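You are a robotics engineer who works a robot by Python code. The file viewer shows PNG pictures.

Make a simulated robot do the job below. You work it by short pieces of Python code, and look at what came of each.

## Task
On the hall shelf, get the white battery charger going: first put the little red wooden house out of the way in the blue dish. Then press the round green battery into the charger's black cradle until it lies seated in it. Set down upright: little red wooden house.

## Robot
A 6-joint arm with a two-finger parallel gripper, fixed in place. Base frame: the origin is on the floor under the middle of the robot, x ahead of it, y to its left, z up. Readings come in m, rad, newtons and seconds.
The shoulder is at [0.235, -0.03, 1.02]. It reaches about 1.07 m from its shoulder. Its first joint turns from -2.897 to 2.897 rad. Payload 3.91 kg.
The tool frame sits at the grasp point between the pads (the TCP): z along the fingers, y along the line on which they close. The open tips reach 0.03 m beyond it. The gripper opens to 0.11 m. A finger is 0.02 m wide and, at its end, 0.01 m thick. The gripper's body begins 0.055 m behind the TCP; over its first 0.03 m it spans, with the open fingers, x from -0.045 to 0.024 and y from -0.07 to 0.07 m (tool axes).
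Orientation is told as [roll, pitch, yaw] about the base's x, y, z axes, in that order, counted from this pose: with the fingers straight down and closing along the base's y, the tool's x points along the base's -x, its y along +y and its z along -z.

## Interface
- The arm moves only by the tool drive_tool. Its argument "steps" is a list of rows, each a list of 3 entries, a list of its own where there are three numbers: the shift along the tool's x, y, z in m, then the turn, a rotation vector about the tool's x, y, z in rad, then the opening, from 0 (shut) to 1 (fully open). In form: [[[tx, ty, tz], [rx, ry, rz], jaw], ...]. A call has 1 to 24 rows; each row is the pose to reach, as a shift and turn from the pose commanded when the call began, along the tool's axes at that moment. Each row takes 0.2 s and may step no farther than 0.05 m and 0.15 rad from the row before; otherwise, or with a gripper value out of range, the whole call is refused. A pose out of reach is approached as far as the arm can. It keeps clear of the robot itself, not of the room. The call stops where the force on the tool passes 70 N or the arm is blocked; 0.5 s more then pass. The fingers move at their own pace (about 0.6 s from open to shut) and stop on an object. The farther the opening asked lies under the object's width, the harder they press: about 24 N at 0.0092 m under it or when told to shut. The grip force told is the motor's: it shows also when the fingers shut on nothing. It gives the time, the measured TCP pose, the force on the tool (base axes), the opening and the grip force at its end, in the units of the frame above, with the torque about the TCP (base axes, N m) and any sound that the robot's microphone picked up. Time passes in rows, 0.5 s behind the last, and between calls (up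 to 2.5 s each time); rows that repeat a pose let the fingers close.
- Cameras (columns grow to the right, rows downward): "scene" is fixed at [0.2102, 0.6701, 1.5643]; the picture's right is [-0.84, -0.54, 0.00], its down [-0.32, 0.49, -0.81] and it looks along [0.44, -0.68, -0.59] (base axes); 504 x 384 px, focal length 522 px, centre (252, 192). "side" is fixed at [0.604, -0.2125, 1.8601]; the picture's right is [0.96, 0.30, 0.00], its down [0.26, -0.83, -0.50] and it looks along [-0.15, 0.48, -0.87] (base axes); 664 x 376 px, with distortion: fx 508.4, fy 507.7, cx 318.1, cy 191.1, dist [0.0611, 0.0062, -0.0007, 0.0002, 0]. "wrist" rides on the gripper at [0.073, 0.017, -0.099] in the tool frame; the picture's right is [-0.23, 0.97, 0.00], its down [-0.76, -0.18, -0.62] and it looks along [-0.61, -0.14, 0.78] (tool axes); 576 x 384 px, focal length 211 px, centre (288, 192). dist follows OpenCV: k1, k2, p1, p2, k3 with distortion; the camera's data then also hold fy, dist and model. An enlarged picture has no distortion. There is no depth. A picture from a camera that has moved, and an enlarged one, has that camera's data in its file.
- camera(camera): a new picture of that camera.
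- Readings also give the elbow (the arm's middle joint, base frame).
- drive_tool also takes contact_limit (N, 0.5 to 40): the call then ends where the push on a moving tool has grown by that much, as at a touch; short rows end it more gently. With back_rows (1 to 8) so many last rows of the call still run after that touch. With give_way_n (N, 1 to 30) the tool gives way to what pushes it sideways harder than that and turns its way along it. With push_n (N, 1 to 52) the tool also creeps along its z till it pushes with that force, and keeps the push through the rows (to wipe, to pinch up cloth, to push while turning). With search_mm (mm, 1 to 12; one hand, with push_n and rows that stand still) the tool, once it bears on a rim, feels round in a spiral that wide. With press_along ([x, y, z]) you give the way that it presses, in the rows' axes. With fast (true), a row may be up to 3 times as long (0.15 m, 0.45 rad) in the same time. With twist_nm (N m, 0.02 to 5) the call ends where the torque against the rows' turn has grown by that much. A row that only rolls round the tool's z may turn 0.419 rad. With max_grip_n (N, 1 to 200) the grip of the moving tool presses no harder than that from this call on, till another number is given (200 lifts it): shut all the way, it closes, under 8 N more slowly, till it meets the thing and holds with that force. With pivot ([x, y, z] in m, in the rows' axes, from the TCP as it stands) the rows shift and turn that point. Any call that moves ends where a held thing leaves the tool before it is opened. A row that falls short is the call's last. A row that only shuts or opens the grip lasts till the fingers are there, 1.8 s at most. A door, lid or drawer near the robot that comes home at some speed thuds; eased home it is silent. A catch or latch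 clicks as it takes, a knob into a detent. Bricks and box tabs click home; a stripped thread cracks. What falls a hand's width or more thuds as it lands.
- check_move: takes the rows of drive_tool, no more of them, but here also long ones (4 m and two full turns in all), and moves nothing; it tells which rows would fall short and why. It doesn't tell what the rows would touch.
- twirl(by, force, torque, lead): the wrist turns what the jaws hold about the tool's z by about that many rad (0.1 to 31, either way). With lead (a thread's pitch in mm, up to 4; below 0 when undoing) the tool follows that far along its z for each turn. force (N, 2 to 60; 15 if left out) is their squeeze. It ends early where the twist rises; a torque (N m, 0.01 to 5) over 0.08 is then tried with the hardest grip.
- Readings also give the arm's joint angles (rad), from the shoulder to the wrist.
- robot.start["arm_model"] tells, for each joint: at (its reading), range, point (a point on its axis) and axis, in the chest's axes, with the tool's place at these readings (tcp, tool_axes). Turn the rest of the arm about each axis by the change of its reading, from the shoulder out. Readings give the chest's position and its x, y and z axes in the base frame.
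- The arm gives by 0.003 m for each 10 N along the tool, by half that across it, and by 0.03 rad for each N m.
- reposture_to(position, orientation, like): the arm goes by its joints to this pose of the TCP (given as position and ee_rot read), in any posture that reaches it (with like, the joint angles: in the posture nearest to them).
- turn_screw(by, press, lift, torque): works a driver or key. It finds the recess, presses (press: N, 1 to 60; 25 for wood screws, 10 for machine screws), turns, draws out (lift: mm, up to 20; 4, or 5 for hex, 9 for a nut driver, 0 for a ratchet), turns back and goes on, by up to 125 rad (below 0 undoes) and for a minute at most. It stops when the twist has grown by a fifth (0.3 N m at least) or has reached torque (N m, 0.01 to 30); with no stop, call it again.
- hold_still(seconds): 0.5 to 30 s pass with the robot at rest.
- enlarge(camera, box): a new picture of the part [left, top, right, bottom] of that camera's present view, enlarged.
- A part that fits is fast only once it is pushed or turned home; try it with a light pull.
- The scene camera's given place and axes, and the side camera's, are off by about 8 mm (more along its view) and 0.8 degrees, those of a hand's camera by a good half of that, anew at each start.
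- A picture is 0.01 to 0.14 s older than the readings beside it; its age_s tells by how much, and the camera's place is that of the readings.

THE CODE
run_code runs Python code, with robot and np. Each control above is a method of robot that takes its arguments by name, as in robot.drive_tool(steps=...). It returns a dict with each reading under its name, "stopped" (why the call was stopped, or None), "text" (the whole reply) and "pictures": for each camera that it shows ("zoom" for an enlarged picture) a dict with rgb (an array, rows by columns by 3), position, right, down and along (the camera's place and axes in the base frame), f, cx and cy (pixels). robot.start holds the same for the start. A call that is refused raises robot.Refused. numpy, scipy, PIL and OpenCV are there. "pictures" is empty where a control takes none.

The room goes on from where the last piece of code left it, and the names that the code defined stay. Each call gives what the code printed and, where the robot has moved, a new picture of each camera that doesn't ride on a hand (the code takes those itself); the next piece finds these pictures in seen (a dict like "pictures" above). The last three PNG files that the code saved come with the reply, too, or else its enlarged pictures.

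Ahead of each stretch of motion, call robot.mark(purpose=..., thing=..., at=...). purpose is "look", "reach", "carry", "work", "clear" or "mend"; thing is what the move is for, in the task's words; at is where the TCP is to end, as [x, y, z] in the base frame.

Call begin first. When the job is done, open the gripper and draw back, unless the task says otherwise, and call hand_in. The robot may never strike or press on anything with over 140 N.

Request:
begin()

```text
The code runs in /workdir/runs/start0.
time: 0.0
position: [0.534, -0.2033, 1.2453]
ee_rot: [0.0, -0.003, 0.001]
force: [-0.2, -0.7, 0.1]
torque: [0.03, -0.01, -0.02]
grip_width: 0.1101
grasp_force: 0.0
joint angles: [0.527, -0.297, 0.0, 1.946, 0.002, 1.492, -0.527]
elbow: [0.162, 0.0115, 1.4448]
chest position: [0.2355, 0.0001, 1.0196]
chest axes: [[1.0, 0.0, -0.0001], [0.0, 1.0, 0.0], [0.0001, 0.0, 1.0]]
at 0 s; pictures: scene, side
```

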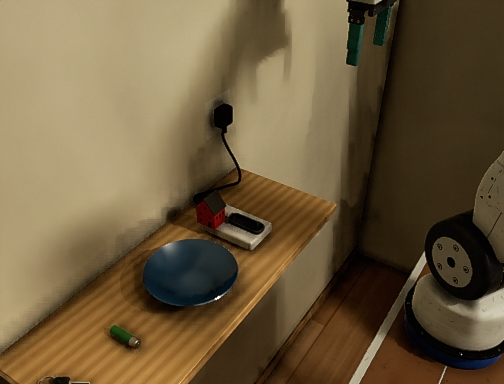

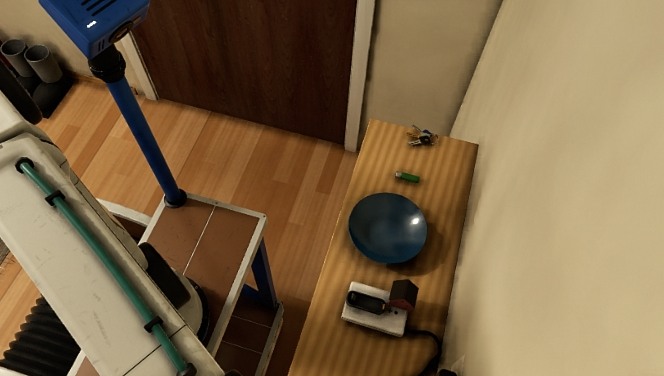

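```python
from PIL import Image
print(robot.start.keys())
print(robot.start['arm_model'])
for k,p in robot.start['pictures'].items():
    print(k,{a:b for a,b in p.items() if a!='rgb'})
def save(p,n,s=1):
    im=Image.fromarray(np.array(p['rgb']).astype(np.uint8))
    if s!=1: im=im.resize((int(im.width*s),int(im.height*s)),Image.LANCZOS)
    im.save(n)
z1=robot.enlarge(camera='scene',box=[185,175,285,260])['pictures']['zoom']
z2=robot.enlarge(camera='side',box=[330,265,440,350])['pictures']['zoom']
w=robot.camera(camera='wrist')['pictures']['wrist']
for p in (z1,z2,w): print({a:b for a,b in p.items() if a!='rgb'},p['rgb'].shape)
save(z1,'a.png');save(z2,'b.png');save(w,'c.png',1.5)
```

```text
dict_keys(['stopped', 'text', 'time', 'position', 'ee_rot', 'force', 'torque', 'grip_width', 'grasp_force', 'joint angles', 'elbow', 'chest position', 'chest axes', 'pictures', 'arm_model'])
{'at': [0.52761, -0.2974, 0.0, 1.94604, 0.00105, 1.49156, -0.52726], 'range': [[-2.86234, 2.86234], [-1.46608, 2.05949], [0.0, 0.0], [0.03491, 2.56563], [-2.86234, 2.86234], [-2.00713, 2.00713], [-3.00197, 3.00197]], 'point': [[-0.0001, -0.03, -0.1499], [-0.0001, -0.03, 0.0001], [-0.0327, -0.011, 0.1234], [-0.0748, 0.0135, 0.4234], [0.0466, -0.0572, 0.4539], [0.2984, -0.204, 0.4312], [0.2985, -0.2039, 0.3612]], 'axis': [[0.0001, 0.0, -1.0], [0.5035, 0.864, 0.0], [0.0, 0.0, 0.0], [0.5035, 0.864, 0.0], [0.8614, -0.502, -0.0778], [0.5036, 0.8639, 0.0011], [0.0017, 0.0002, -1.0]], 'slides': [False, False, False, False, False, False, False], 'tcp': [0.2988, -0.2039, 0.2262], 'tool_axes': [[-1.0, 0.0006, -0.0017], [0.0006, 1.0, 0.0002], [0.0017, 0.0002, -1.0]]}
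scene {'position': array([0.2102, 0.6701, 1.5643]), 'right': array([-0.8394, -0.5436,  0.    ]), 'down': array([-0.3184,  0.4917, -0.8104]), 'along': array([ 0.4405, -0.6803, -0.5858]), 'f': 522.2, 'cx': 252.0, 'cy': 192.0, 'age_s': 0.02}
wrist {'position': array([ 0.4616, -0.187 ,  1.3458]), 'right': array([0.2281, 0.9736, 0.0019]), 'down': array([ 0.7613, -0.1795,  0.6231]), 'along': array([ 0.607 , -0.1406, -0.7821]), 'f': 210.8, 'cx': 288.0, 'cy': 192.0, 'age_s': 0.044}
side {'position': array([ 0.604 , -0.2125,  1.8601]), 'right': array([0.9551, 0.2962, 0.    ]), 'down': array([ 0.2568, -0.8281, -0.4982]), 'along': array([-0.1476,  0.4759, -0.867 ]), 'f': 508.4, 'cx': 318.1, 'cy': 191.1, 'fy': 507.7, 'dist': array([ 0.0611,  0.0062, -0.0007,  0.0002,  0.    ]), 'model': 'radial', 'age_s': 0.037}
{'position': array([0.2102, 0.6701, 1.5643]), 'right': array([-0.8394, -0.5436,  0.    ]), 'down': array([-0.3184,  0.4917, -0.8104]), 'along': array([ 0.4405, -0.6803, -0.5858]), 'f': 2359.3, 'cx': 328.8, 'cy': 76.8, 'age_s': 0.02} (384, 504, 3)
{'position': array([ 0.604 , -0.2125,  1.8601]), 'right': array([0.9551, 0.2962, 0.    ]), 'down': array([ 0.2568, -0.8281, -0.4982]), 'along': array([-0.1476,  0.4759, -0.867 ]), 'f': 2264.8, 'cx': 35.3, 'cy': -328.5, 'age_s': 0.037} (377, 664, 3)
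{'position': array([ 0.4616, -0.187 ,  1.3458]), 'right': array([0.2281, 0.9736, 0.0019]), 'down': array([ 0.7613, -0.1795,  0.6231]), 'along': array([ 0.607 , -0.1406, -0.7821]), 'f': 210.8, 'cx': 288.0, 'cy': 192.0, 'age_s': 0.044} (384, 576, 3)
at 0 s; pictures: a.png, b.png, c.png
```

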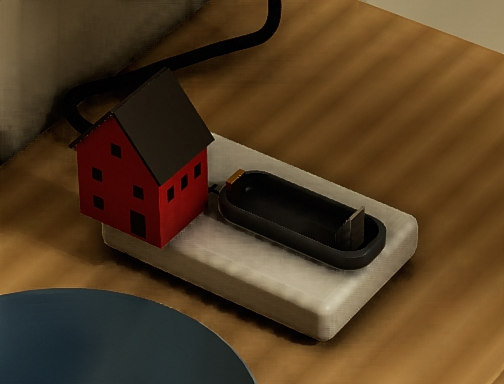

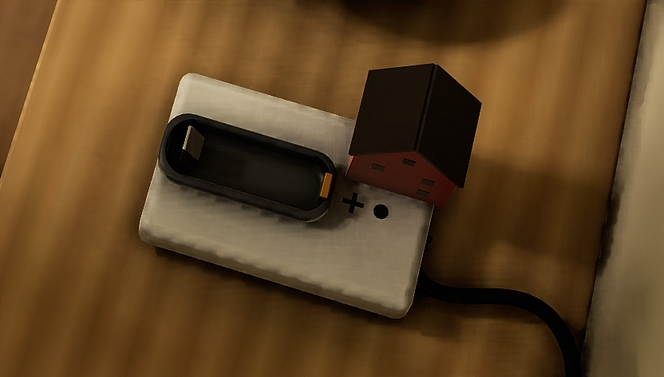

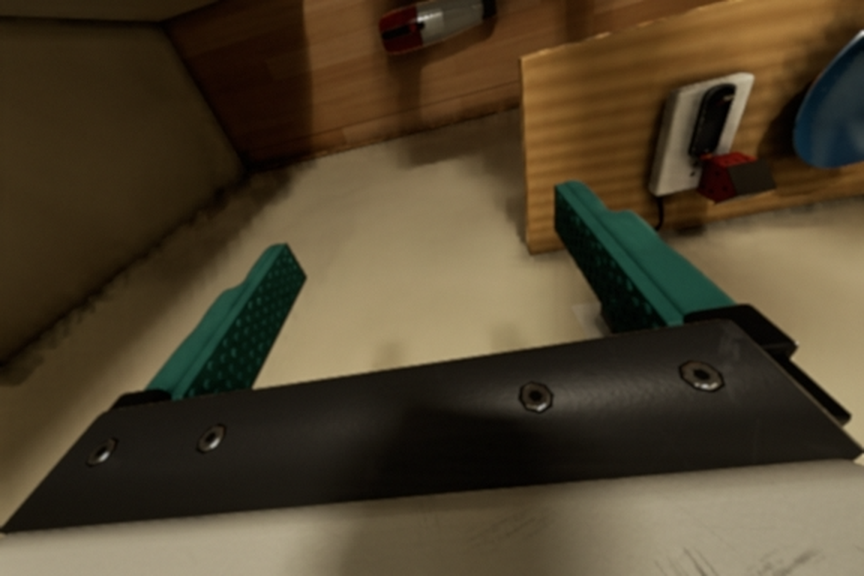

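```python
def zoom(cam,box): return robot.enlarge(camera=cam,box=box)['pictures']['zoom']
zb1=zoom('scene',[95,313,155,359]); zb2=zoom('side',[372,157,442,197]); zw=zoom('wrist',[410,35,560,145])
save(zb1,'a.png',1.5);save(zb2,'b.png',1.5);save(zw,'c.png',1.5)
for p in (zb1,zb2,zw): print({a:b for a,b in p.items() if a!='rgb'},p['rgb'].shape)
```

```text
{'position': array([0.2102, 0.6701, 1.5643]), 'right': array([-0.8394, -0.5436,  0.    ]), 'down': array([-0.3184,  0.4917, -0.8104]), 'along': array([ 0.4405, -0.6803, -0.5858]), 'f': 4359.6, 'cx': 1312.2, 'cy': -1010.1, 'age_s': 0.02} (384, 504, 3)
{'position': array([ 0.604 , -0.2125,  1.8601]), 'right': array([0.9551, 0.2962, 0.    ]), 'down': array([ 0.2568, -0.8281, -0.4982]), 'along': array([-0.1476,  0.4759, -0.867 ]), 'f': 4792.9, 'cx': -503.8, 'cy': 321.2, 'age_s': 0.037} (377, 664, 3)
{'position': array([ 0.4616, -0.187 ,  1.3458]), 'right': array([0.2281, 0.9736, 0.0019]), 'down': array([ 0.7613, -0.1795,  0.6231]), 'along': array([ 0.607 , -0.1406, -0.7821]), 'f': 735.8, 'cx': -399.7, 'cy': 548.1, 'age_s': 0.044} (384, 576, 3)
at 0 s; pictures: a.png, b.png, c.png
```

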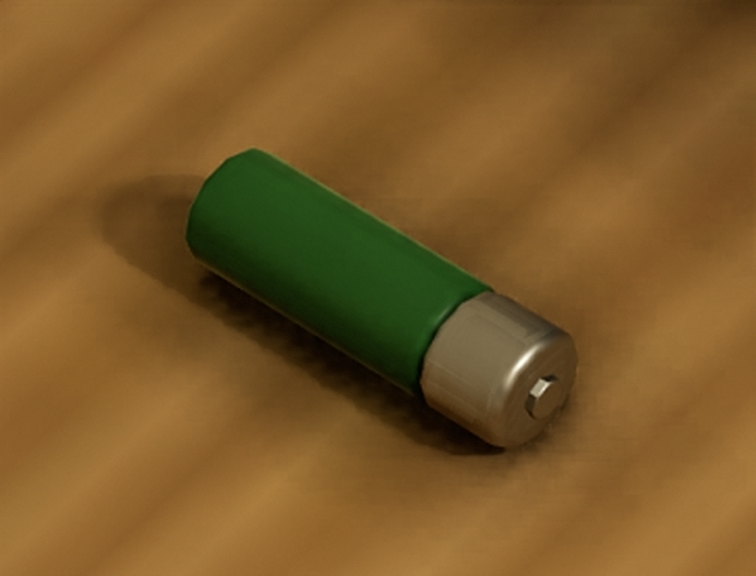

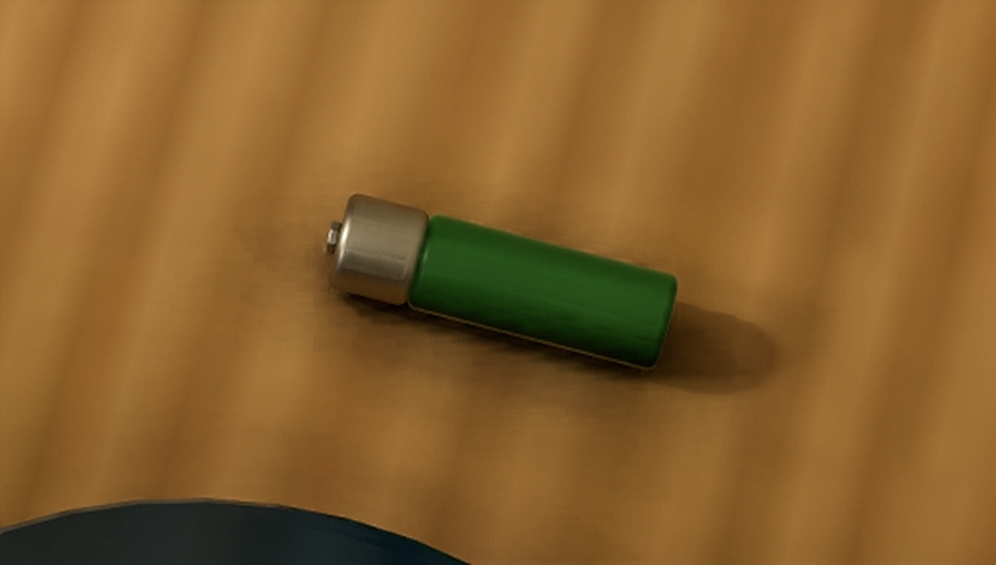

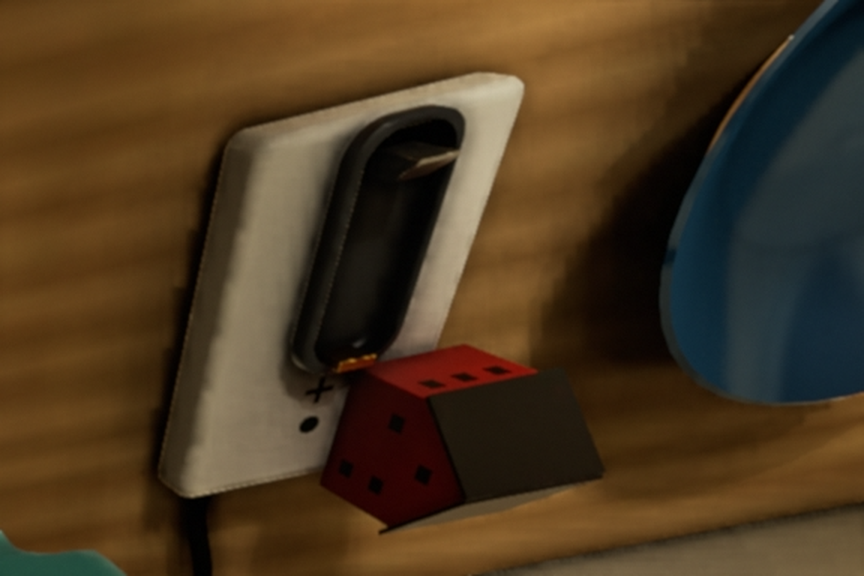

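```python
zs=zoom('scene',[190,183,278,253]); zd=zoom('side',[335,275,425,342]); zw2=zoom('wrist',[425,42,525,140])
save(zs,'a.png',2);save(zd,'b.png',2);save(zw2,'c.png',2)
for p in (zs,zd,zw2): print({a:b for a,b in p.items() if a!='rgb'},p['rgb'].shape)
```

```text
{'position': array([0.2102, 0.6701, 1.5643]), 'right': array([-0.8394, -0.5436,  0.    ]), 'down': array([-0.3184,  0.4917, -0.8104]), 'along': array([ 0.4405, -0.6803, -0.5858]), 'f': 2864.9, 'cx': 350.7, 'cy': 49.4, 'age_s': 0.02} (384, 504, 3)
{'position': array([ 0.604 , -0.2125,  1.8601]), 'right': array([0.9551, 0.2962, 0.    ]), 'down': array([ 0.2568, -0.8281, -0.4982]), 'along': array([-0.1476,  0.4759, -0.867 ]), 'f': 2871.1, 'cx': -16.0, 'cy': -472.6, 'age_s': 0.037} (377, 664, 3)
{'position': array([ 0.4616, -0.187 ,  1.3458]), 'right': array([0.2281, 0.9736, 0.0019]), 'down': array([ 0.7613, -0.1795,  0.6231]), 'along': array([ 0.607 , -0.1406, -0.7821]), 'f': 825.9, 'cx': -444.7, 'cy': 587.8, 'age_s': 0.044} (384, 576, 3)
at 0 s; pictures: a.png, b.png, c.png
```

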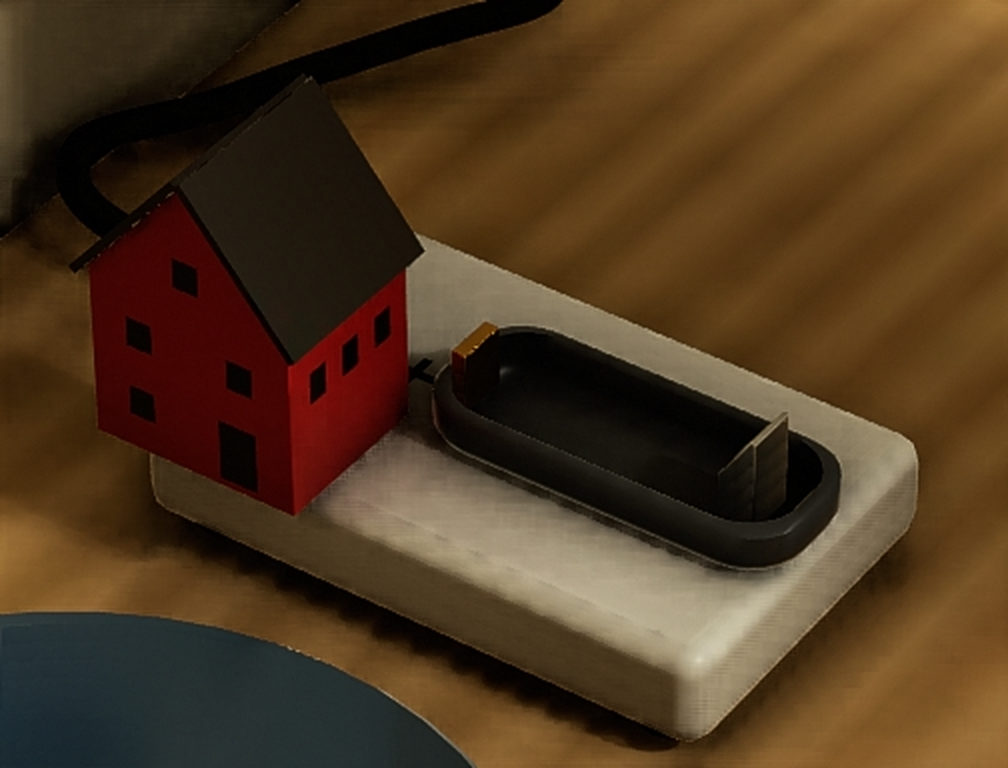

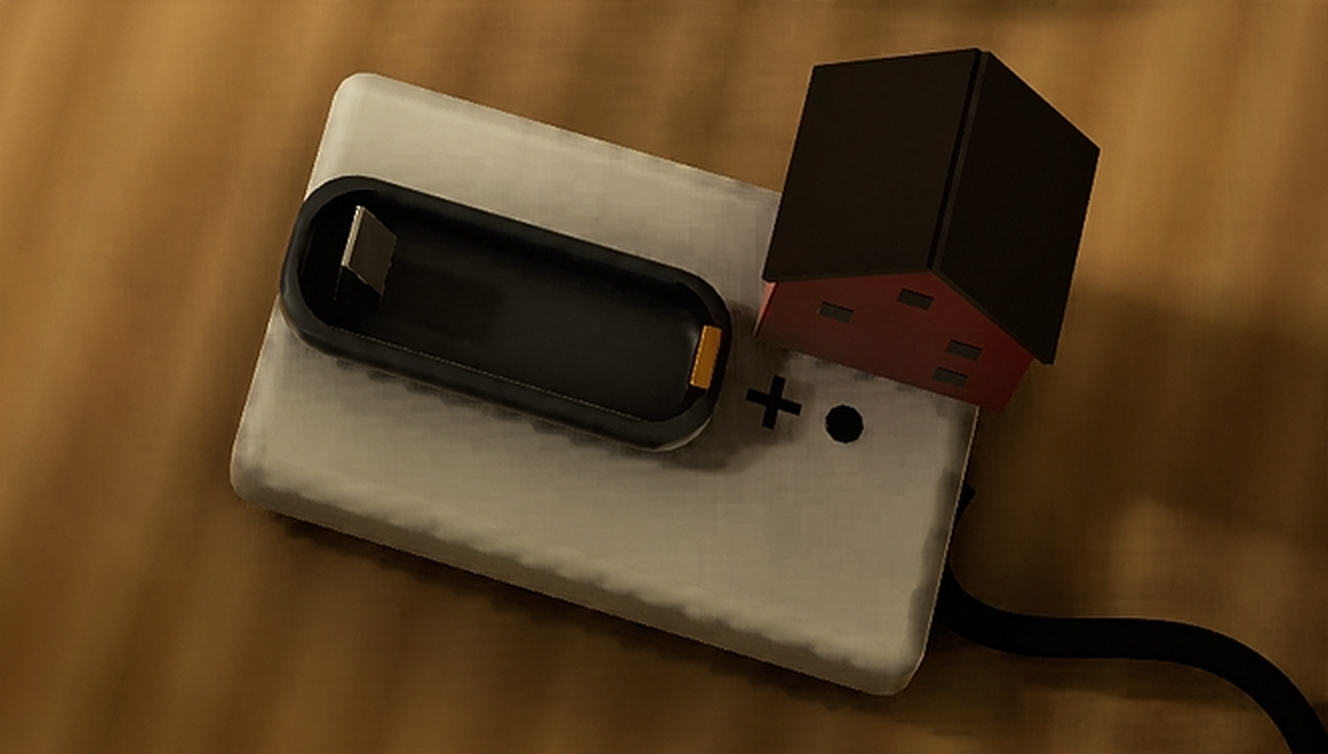

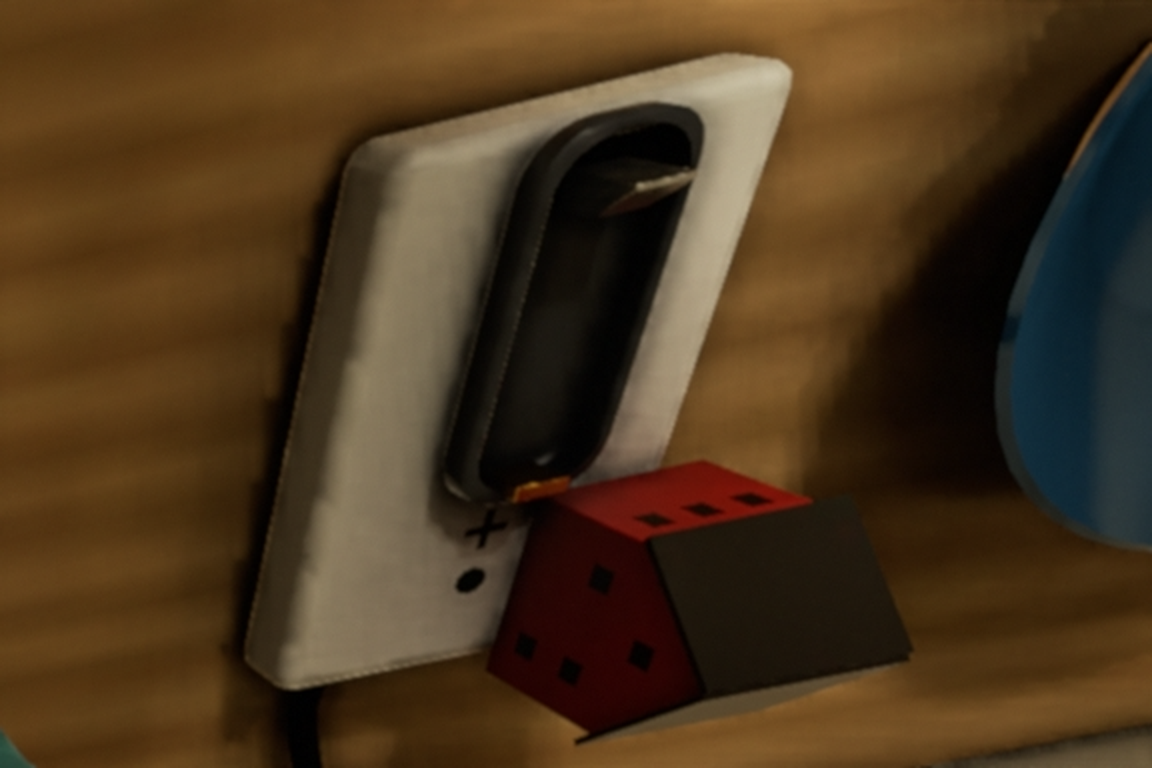

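```python
zs3=zoom('scene',[130,150,350,318]); zd3=zoom('side',[320,105,500,275]); zw3=zoom('wrist',[330,0,576,180])
save(zs3,'a.png',2);save(zd3,'b.png',2);save(zw3,'c.png',2)
```

```text
at 0 s; pictures: a.png, b.png, c.png
```

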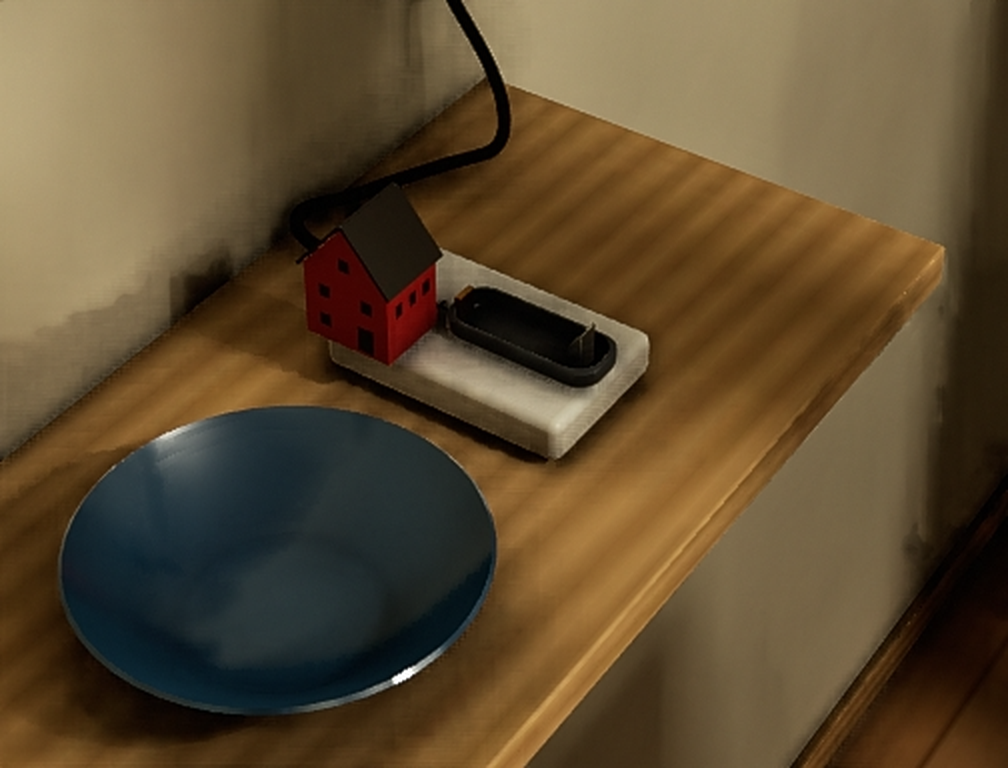

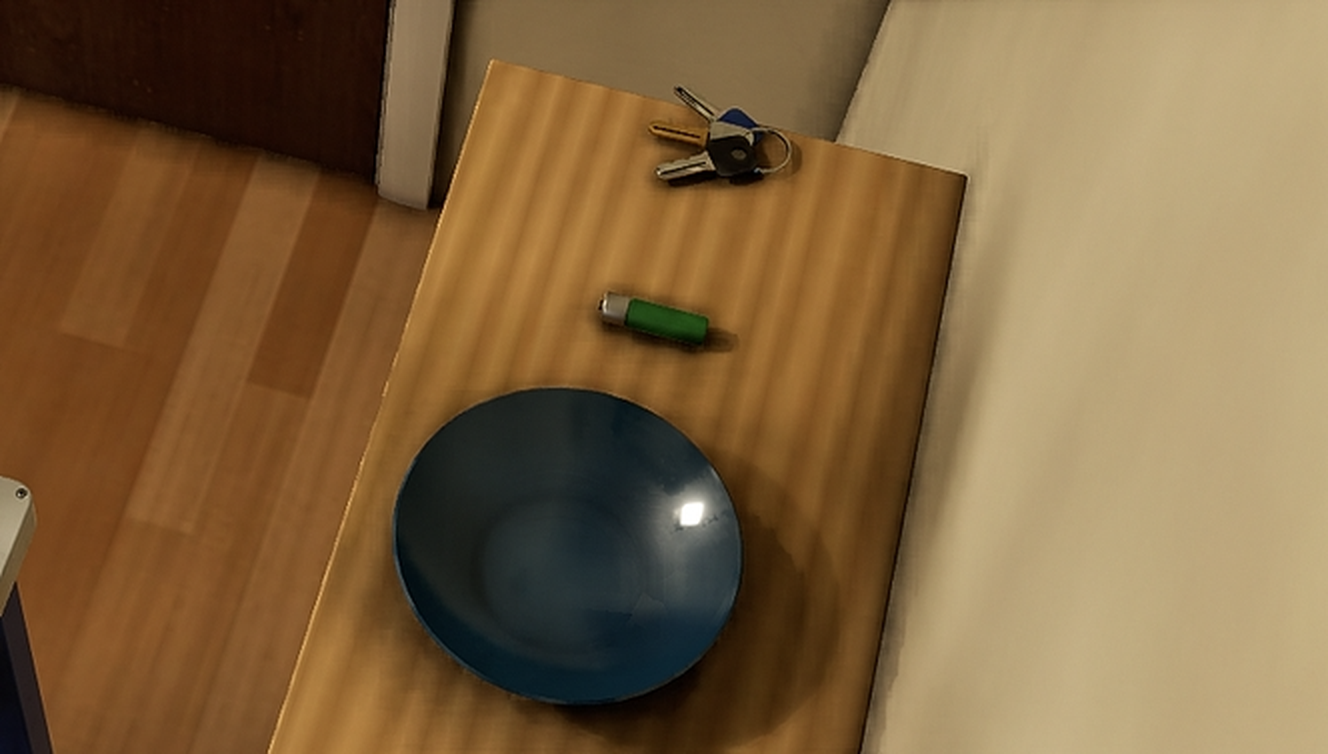

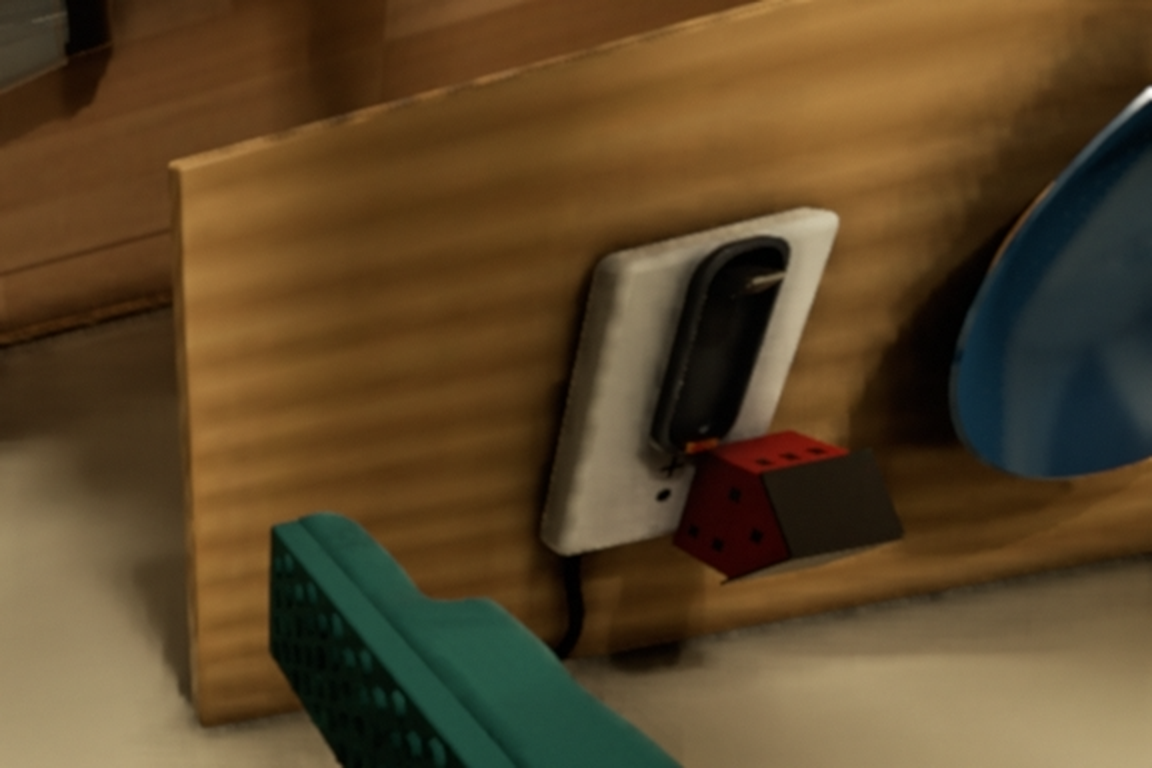

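```python
from scipy.spatial.transform import Rotation as Rot
from scipy.optimize import least_squares
np.set_printoptions(precision=4,suppress=True)
obs=[] # (name, cam, pic, u, v, sigma(px in pic))
def add(n,cam,p,u,v,s=2,sig=1.0): obs.append((n,cam,p,u/s,v/s,sig))
for n,a,b,c in [('R1',(177,183),(982,50),(911,655)),('R2',(307,76),(933,268),(705,694)),('E1',(292,360),(813,66),(853,499)),('E2',(424,251),(763,277),(650,541)),
 ('E3',(70,267),(1100,150),None),('E4',None,(1054,362),(576,742)),('B2',(408,413),(753,337),None),('B1',(296,515),None,(705,461)),('B4',None,(1003,411),(487,668)),
 ('plus',(418,371),(773,402),(486,528)),('led',None,(844,424),(470,580)),('cont',(475,340),(706,357),(541,489)),('L1',(752,443),(360,207),(694,174)),('L2',(786,413),(344,264),(636,187)),
 ('w1',None,(836,312),(601,579)),('w2',None,(916,298),(641,655)),('w3',None,(964,350),(569,671)),('w4',None,(950,377),(525,646)),
 ('s1',(318,383),None,(751,499)),('s2',(350,354),None,(703,509)),('s3',(382,325),None,(654,520))]:
    if a: add(n,'scene',zs,*a)
    if b: add(n,'side',zd,*b)
    if c: add(n,'wrist',zw2,*c)
add('nub','scene',zb1,545,400,1.5,2); add('nub','side',zb2,328,238,1.5,2)
add('S1','scene',zs3,942,247); add('S1','wrist',zw3,178,166)
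add('S2','scene',zs3,490,76,sig=2); add('S2','wrist',zw3,201,724)
add('S3','side',zd3,492,61); add('S4','side',zd3,966,176)
CI={'scene':0,'side':1,'wrist':2}
def camRP(p,cam,cp):
    R=np.array([p['right'],p['down'],p['along']]).T
    U,_,Vt=np.linalg.svd(R);R=U@Vt
    d=cp[CI[cam]]
    return R@Rot.from_rotvec(d[3:]).as_matrix(), np.array(p['position'])+R@d[:3]
def proj(X,p,cam,cp=None):
    cp=CP if cp is None else cp
    R,P=camRP(p,cam,cp); q=(np.array(X)-P)@R
    return np.stack([p['cx']+p['f']*q[...,0]/q[...,2],p['cy']+p['f']*q[...,1]/q[...,2]],-1)
def ray(p,cam,u,v,cp=None):
    cp=CP if cp is None else cp
    R,P=camRP(p,cam,cp); d=R@np.array([(u-p['cx'])/p['f'],(v-p['cy'])/p['f'],1]); return P,d/np.linalg.norm(d)
def onz(p,cam,u,v,z,s=1):
    P,d=ray(p,cam,u/s,v/s); return P+d*(z-P[2])/d[2]
levels=[['S1','S2','S3','S4'],['R1','R2'],['E1','E2','E3','E4'],['B1','B2','B4','plus','led'],['L1','L2'],['s1','s2','s3']]
def BA(verbose=True):
    global CP,PT
    names=sorted(set(o[0] for o in obs)); ix={n:i for i,n in enumerate(names)}
    def res(x):
        cp=x[:18].reshape(3,6);X=x[18:].reshape(-1,3);r=[]
        for n,cam,p,u,v,s in obs: r+=list((proj(X[ix[n]],p,cam,cp)-[u,v])/s)
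        for i,k in enumerate((1,1,0.55)):
            r+=list(cp[i,:3]/(np.array([.005,.005,.009])*k))+list(cp[i,3:]/(0.009*k))
        for L in levels:
            z=np.array([X[ix[n],2] for n in L]); r+=list((z-z.mean())/0.0004)
        a=X[ix['S3']]-X[ix['S1']];b=X[ix['S4']]-X[ix['S2']]; r+=list((a-b)/0.002)
        return np.array(r)
    x0=np.r_[np.zeros(18),np.tile([.6,.1,.95],len(names))]
    s=least_squares(res,x0,x_scale=0.001,loss='soft_l1',f_scale=2)
    CP=s.x[:18].reshape(3,6);PT={n:s.x[18:].reshape(-1,3)[ix[n]] for n in names}
    C=np.sqrt(np.diag(np.linalg.inv(s.jac.T@s.jac)))[18:].reshape(-1,3)
    if verbose:
        print(CP, s.cost)
        for n in names: print(n,PT[n],C[ix[n]])
        r=res(s.x)
        for i,o in enumerate(obs):
            if np.hypot(*r[2*i:2*i+2])>1.8: print('res',o[0],o[1],r[2*i:2*i+2])
BA()
```

```text
[[ 0.0012 -0.0015 -0.0093  0.0019  0.0069 -0.0081]
 [-0.0053  0.0006  0.005  -0.0011  0.0043  0.0061]
 [ 0.0007  0.0012  0.0049 -0.0038 -0.0002 -0.002 ]] 15.270923100067485
B1 [0.6378 0.1145 0.9805] [0.0043 0.0038 0.0063]
B2 [0.6376 0.0833 0.9805] [0.0043 0.0036 0.0064]
B4 [0.6769 0.083  0.9804] [0.0045 0.0036 0.0064]
E1 [0.6357 0.1163 1.0141] [0.0042 0.0037 0.006 ]
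E2 [0.6355 0.0814 1.0138] [0.0042 0.0035 0.006 ]
E3 [0.68   0.1159 1.0135] [0.0045 0.0037 0.006 ]
E4 [0.6797 0.0813 1.0135] [0.0044 0.0035 0.006 ]
L1 [0.5741 0.079  0.9998] [0.0039 0.0035 0.0061]
L2 [0.5739 0.0696 0.9998] [0.0039 0.0035 0.0061]
R1 [0.6575 0.1159 1.0393] [0.0043 0.0037 0.0057]
R2 [0.6576 0.0812 1.0391] [0.0042 0.0035 0.0058]
S1 [ 0.5045 -0.1044  0.9553] [0.0038 0.0031 0.0072]
S2 [ 0.7407 -0.1057  0.9554] [0.0055 0.0033 0.0072]
S3 [0.5079 0.4926 0.9554] [0.0045 0.0079 0.0072]
S4 [0.7448 0.4912 0.9554] [0.0056 0.008  0.0072]
cont [0.6308 0.074  0.9926] [0.0042 0.0035 0.0062]
led [0.654  0.0738 0.9804] [0.0044 0.0036 0.0064]
nub [0.5907 0.3623 0.9639] [0.0043 0.0054 0.0063]
plus [0.6426 0.0738 0.9806] [0.0043 0.0035 0.0064]
s1 [0.6376 0.1075 1.0029] [0.0042 0.0037 0.0061]
s2 [0.6375 0.0989 1.003 ] [0.0042 0.0036 0.0061]
s3 [0.6376 0.09   1.003 ] [0.0042 0.0036 0.0061]
w1 [0.6476 0.0827 1.0039] [0.0043 0.0036 0.0062]
w2 [0.6576 0.0828 1.0197] [0.0043 0.0035 0.006 ]
w3 [0.6675 0.0826 1.0037] [0.0044 0.0036 0.0062]
w4 [0.6674 0.0826 0.9897] [0.0044 0.0036 0.0063]
res E2 wrist [-0.3551 -2.0811]
at 0 s; pictures: none, as the robot has not moved
```

```python
rim_s=[(60,570),(80,505),(150,443),(220,414),(290,406),(380,421),(460,467),(497,545),(470,622),(400,682),(320,710),(250,715),(150,692),(85,640)]
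rim_d=[(393,525),(410,457),(470,406),(555,388),(650,411),(720,472),(743,550),(720,635),(660,686),(575,704),(490,682),(420,612)]
rim_w=[(1150,88),(1060,178),(985,280),(951,390),(975,455),(1050,479),(1140,462)]
def fitdish():
    def r(x):
        o=[]
        for L,p,c in ((rim_s,zs3,'scene'),(rim_d,zd3,'side'),(rim_w,zw3,'wrist')):
            for u,v in L:
                q=onz(p,c,u,v,x[2],2);o.append(np.hypot(q[0]-x[0],q[1]-x[1])-x[3])
        return np.array(o)
    s=least_squares(r,[.6,.22,.99,.07]);print('dish',s.x,np.abs(s.fun).max());return s.x
dish=fitdish()
zt=PT['S1'][2]
print('floor of dish (side)',[onz(zd3,'side',u,v,zt+.005,2) for u,v in [(483,565),(645,580),(565,500),(565,645)]])
print('floor of dish (scene)',[onz(zs3,'scene',u,v,zt+.005,2) for u,v in [(385,600),(290,535),(270,670)]])
for p,c,L in((zb2,'side',[(328,238),(340,241),(668,322),(440,216),(415,309),(675,274),(650,368)]),(zb1,'scene',[(545,400),(220,200)])):
    print(c,[onz(p,c,u,v,zt+.0072,1.5) for u,v in L])
sc=robot.start['pictures']['scene']
for uv in [(222,103),(222,130),(214,115),(233,112)]:
    P,d=ray(sc,'scene',*uv); print('plug',P+d*(0.725-P[0])/d[0])
zg=zoom('scene',[320,0,420,80]); save(zg,'a.png',1.5)
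save(zoom('side',[400,300,520,376]),'b.png')
```

```text
dish [0.603  0.2257 0.992  0.0745] 0.002433395517823511
floor of dish (side) [array([0.5709, 0.2188, 0.9603]), array([0.6402, 0.2322, 0.9603]), array([0.5981, 0.2602, 0.9603]), array([0.6137, 0.1922, 0.9603])]
floor of dish (scene) [array([0.5777, 0.2005, 0.9603]), array([0.6259, 0.1931, 0.9603]), array([0.5909, 0.2489, 0.9603])]
side [array([0.5905, 0.363 , 0.9625]), array([0.5923, 0.3631, 0.9625]), array([0.6409, 0.3633, 0.9625]), array([0.6054, 0.3715, 0.9625]), array([0.6053, 0.3548, 0.9625]), array([0.6402, 0.3716, 0.9625]), array([0.6399, 0.3549, 0.9625])]
scene [array([0.5917, 0.3617, 0.9625]), array([0.6428, 0.3614, 0.9625])]
plug [ 0.725  -0.035   1.1405]
plug [ 0.725  -0.0328  1.085 ]
plug [ 0.725  -0.0093  1.1269]
plug [ 0.725  -0.0701  1.1072]
at 0 s; pictures: a.png, b.png
```

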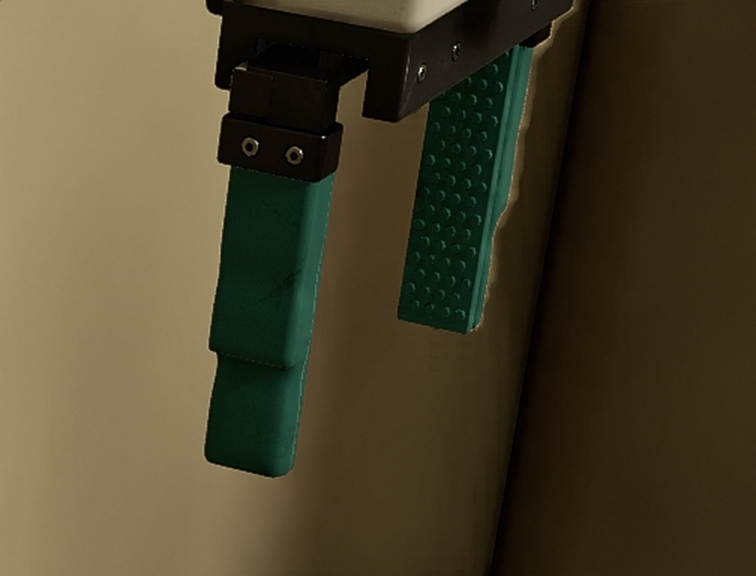

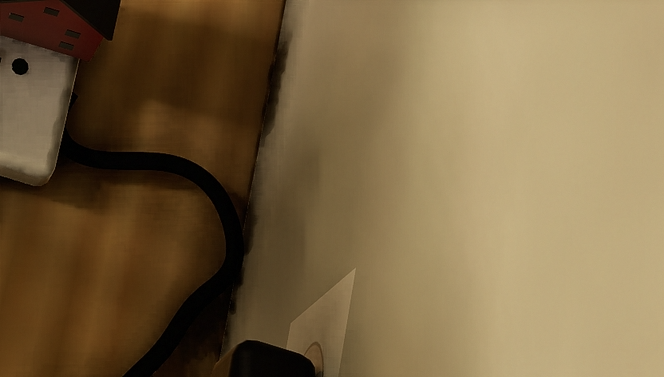

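```python
R0=np.diag([-1.,1,-1])
def Rof(rpy): return Rot.from_euler('xyz',rpy).as_matrix()@R0
def rpyof(R): return Rot.from_matrix(R@R0.T).as_euler('xyz')
cmdP=np.array(robot.start['position']); cmdR=Rof(robot.start['ee_rot']); cmdJ=1.0
last=robot.start
def rows_of(poses):
    return [[list(map(float,cmdR.T@(np.array(P)-cmdP))),list(map(float,Rot.from_matrix(cmdR.T@R).as_rotvec())),float(j)] for P,R,j in poses]
def show(r):
    print({k:(np.round(r[k],4).tolist() if k!='stopped' else r[k]) for k in ('time','stopped','position','ee_rot','force','torque','grip_width','grasp_force','joint angles')})
    ex=[l for l in r['text'].split('\n') if not any(l.startswith(k) for k in ('time','position','ee_rot','force','torque','grip_w','grasp_f','joint ang','elbow','chest'))]
    print(ex)
def run(poses,**kw):
    global cmdP,cmdR,cmdJ,last
    r=robot.drive_tool(steps=rows_of(poses),**kw); last=r
    if r['stopped'] or 'push_n' in kw or 'give_way_n' in kw:
        cmdP=np.array(r['position']);cmdR=Rof(r['ee_rot'])
    else:
        cmdP=np.array(poses[-1][0],float);cmdR=poses[-1][1]
    cmdJ=poses[-1][2]
    show(r);return r
def ease(n,a=0.25):
    t=np.linspace(0,1,401); v=np.minimum(1,np.minimum(t,1-t)/a+0.02); s=np.cumsum(v);s=(s-s[0])/(s[-1]-s[0])
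    return np.interp(np.arange(1,n+1)/n,t,s)
def path(ctrl,R1=None,j1=None,n=None,vmax=0.042,rotwin=(0,1),jwin=(0,1),rv=None):
    # smooth B-spline through control polygon from the commanded pose
    from scipy.interpolate import BSpline
    C=np.array([cmdP]+[np.array(c,float) for c in ctrl]);k=min(2,len(C)-1)
    kn=np.r_[np.zeros(k),np.linspace(0,1,len(C)-k+1),np.ones(k)]
    Q=BSpline(kn,C,k)(np.linspace(0,1,500));L=np.r_[0,np.cumsum(np.linalg.norm(np.diff(Q,axis=0),axis=1))]
    R1=cmdR if R1 is None else R1;j1=cmdJ if j1 is None else j1
    if rv is None: rv=Rot.from_matrix(R1@cmdR.T).as_rotvec()
    if n is None: n=max(2,int(np.ceil(max(L[-1]/vmax,np.linalg.norm(rv)/0.14/(rotwin[1]-rotwin[0]))/0.75)))
    out=[]
    for s in ease(n):
        P=np.array([np.interp(s*L[-1],L,Q[:,i]) for i in range(3)]) if L[-1]>0 else C[0]
        a=np.clip((s-rotwin[0])/(rotwin[1]-rotwin[0]),0,1);b=np.clip((s-jwin[0])/(jwin[1]-jwin[0]),0,1)
        out.append((P,Rot.from_rotvec(rv*a).as_matrix()@cmdR,cmdJ+(j1-cmdJ)*b))
    return out
H=(PT['R1']+PT['R2'])/2
tgt=[H[0],H[1],1.095]
ps=path([[H[0]-0.01,H[1]-0.02,1.17],tgt],Rof([0,0,0]),0.06/0.11)
print(len(ps),robot.check_move(steps=rows_of(ps))['text'])
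robot.mark(purpose='reach',thing='little red wooden house',at=[float(H[0]),float(H[1]),1.03])
r=run(ps)
print(r['pictures'].keys())
w1=robot.camera(camera='wrist')['pictures']['wrist'];save(w1,'c.png',2)
```

```text
12 every row is in reach
{'time': 2.9, 'stopped': None, 'position': [0.6578, 0.097, 1.096], 'ee_rot': [-0.001, 0.004, -0.002], 'force': [-0.1, -0.5, 0.4], 'torque': [0.04, -0.02, 0.0], 'grip_width': 0.0612, 'grasp_force': 0.0, 'joint angles': [-0.293, -0.009, 0.0, 2.03, -0.002, 1.124, 0.297]}
["joints allow a turn about the tool's z of: [2.618, -3.316]"]
dict_keys([])
at 3 s; pictures: scene, side, c.png
```

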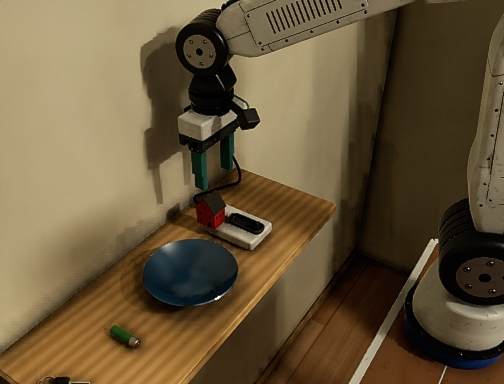

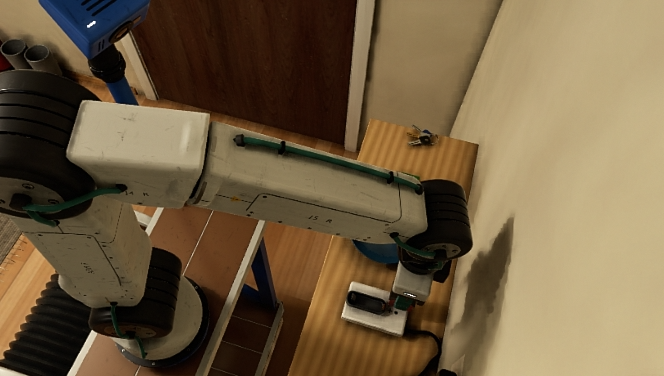

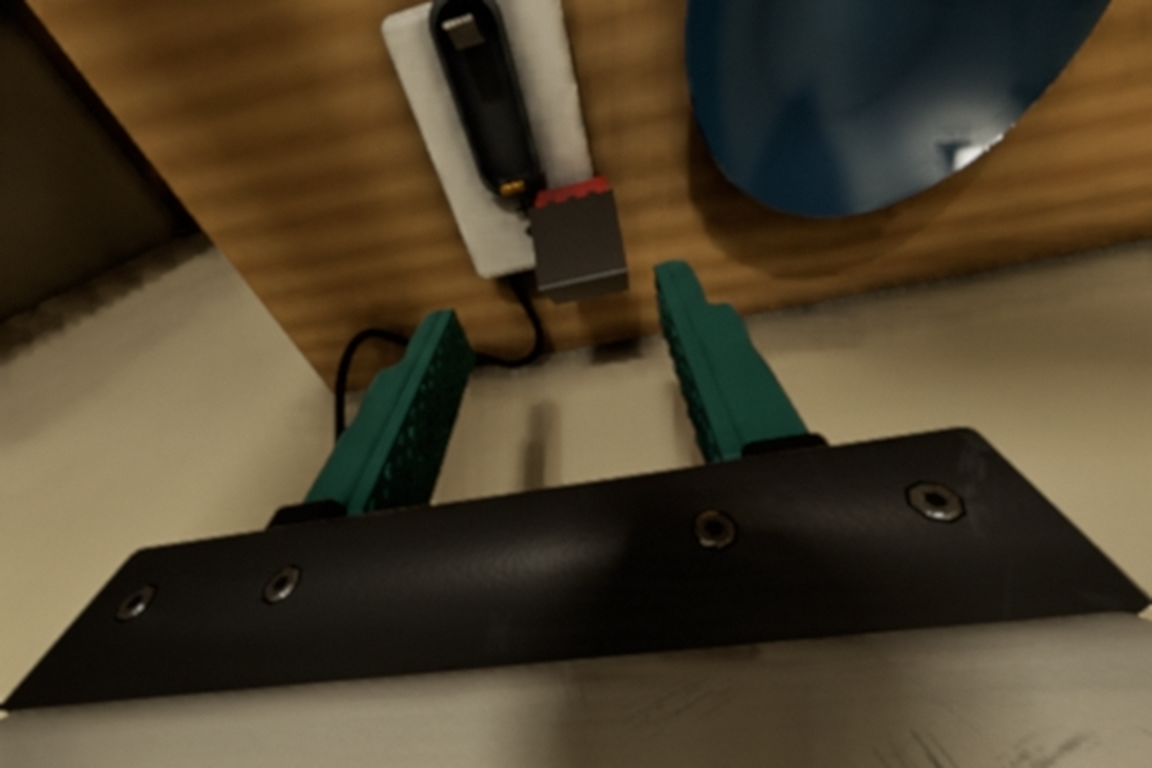

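```python
r=robot.enlarge(camera='wrist',box=[160,0,400,160]); w2=r['pictures']['zoom']; print(r['text'])
s2=zoom('scene',[165,135,265,215]); d2=zoom('side',[370,275,445,325])
save(w2,'a.png',2);save(s2,'b.png',2);save(d2,'c.png',2)
print({a:b for a,b in w2.items() if a!='rgb'})
for n in ('R1','R2','E1','E2','E3','E4','B1','cont','L1','L2'): print(n,2*proj(PT[n],w2,'wrist'))
```

```text
2.40 times; it has an f, cx and cy of its own
{'position': array([0.5853, 0.1157, 1.1962]), 'right': array([ 0.2283,  0.9736, -0.0032]), 'down': array([ 0.7625, -0.1768,  0.6223]), 'along': array([ 0.6052, -0.1446, -0.7828]), 'f': 505.8, 'cx': 307.2, 'cy': 460.8, 'age_s': 0.035}
R1 [718.5325 643.6664]
R2 [510.3083 688.6693]
E1 [688.0157 458.3115]
E2 [486.77   505.6987]
E3 [727.5485 696.9339]
E4 [554.3846 731.4661]
B1 [671.629  425.8177]
cont [452.4499 454.7551]
L1 [352.4818  53.5063]
L2 [291.826   71.3112]
at 3 s; pictures: a.png, b.png, c.png
```

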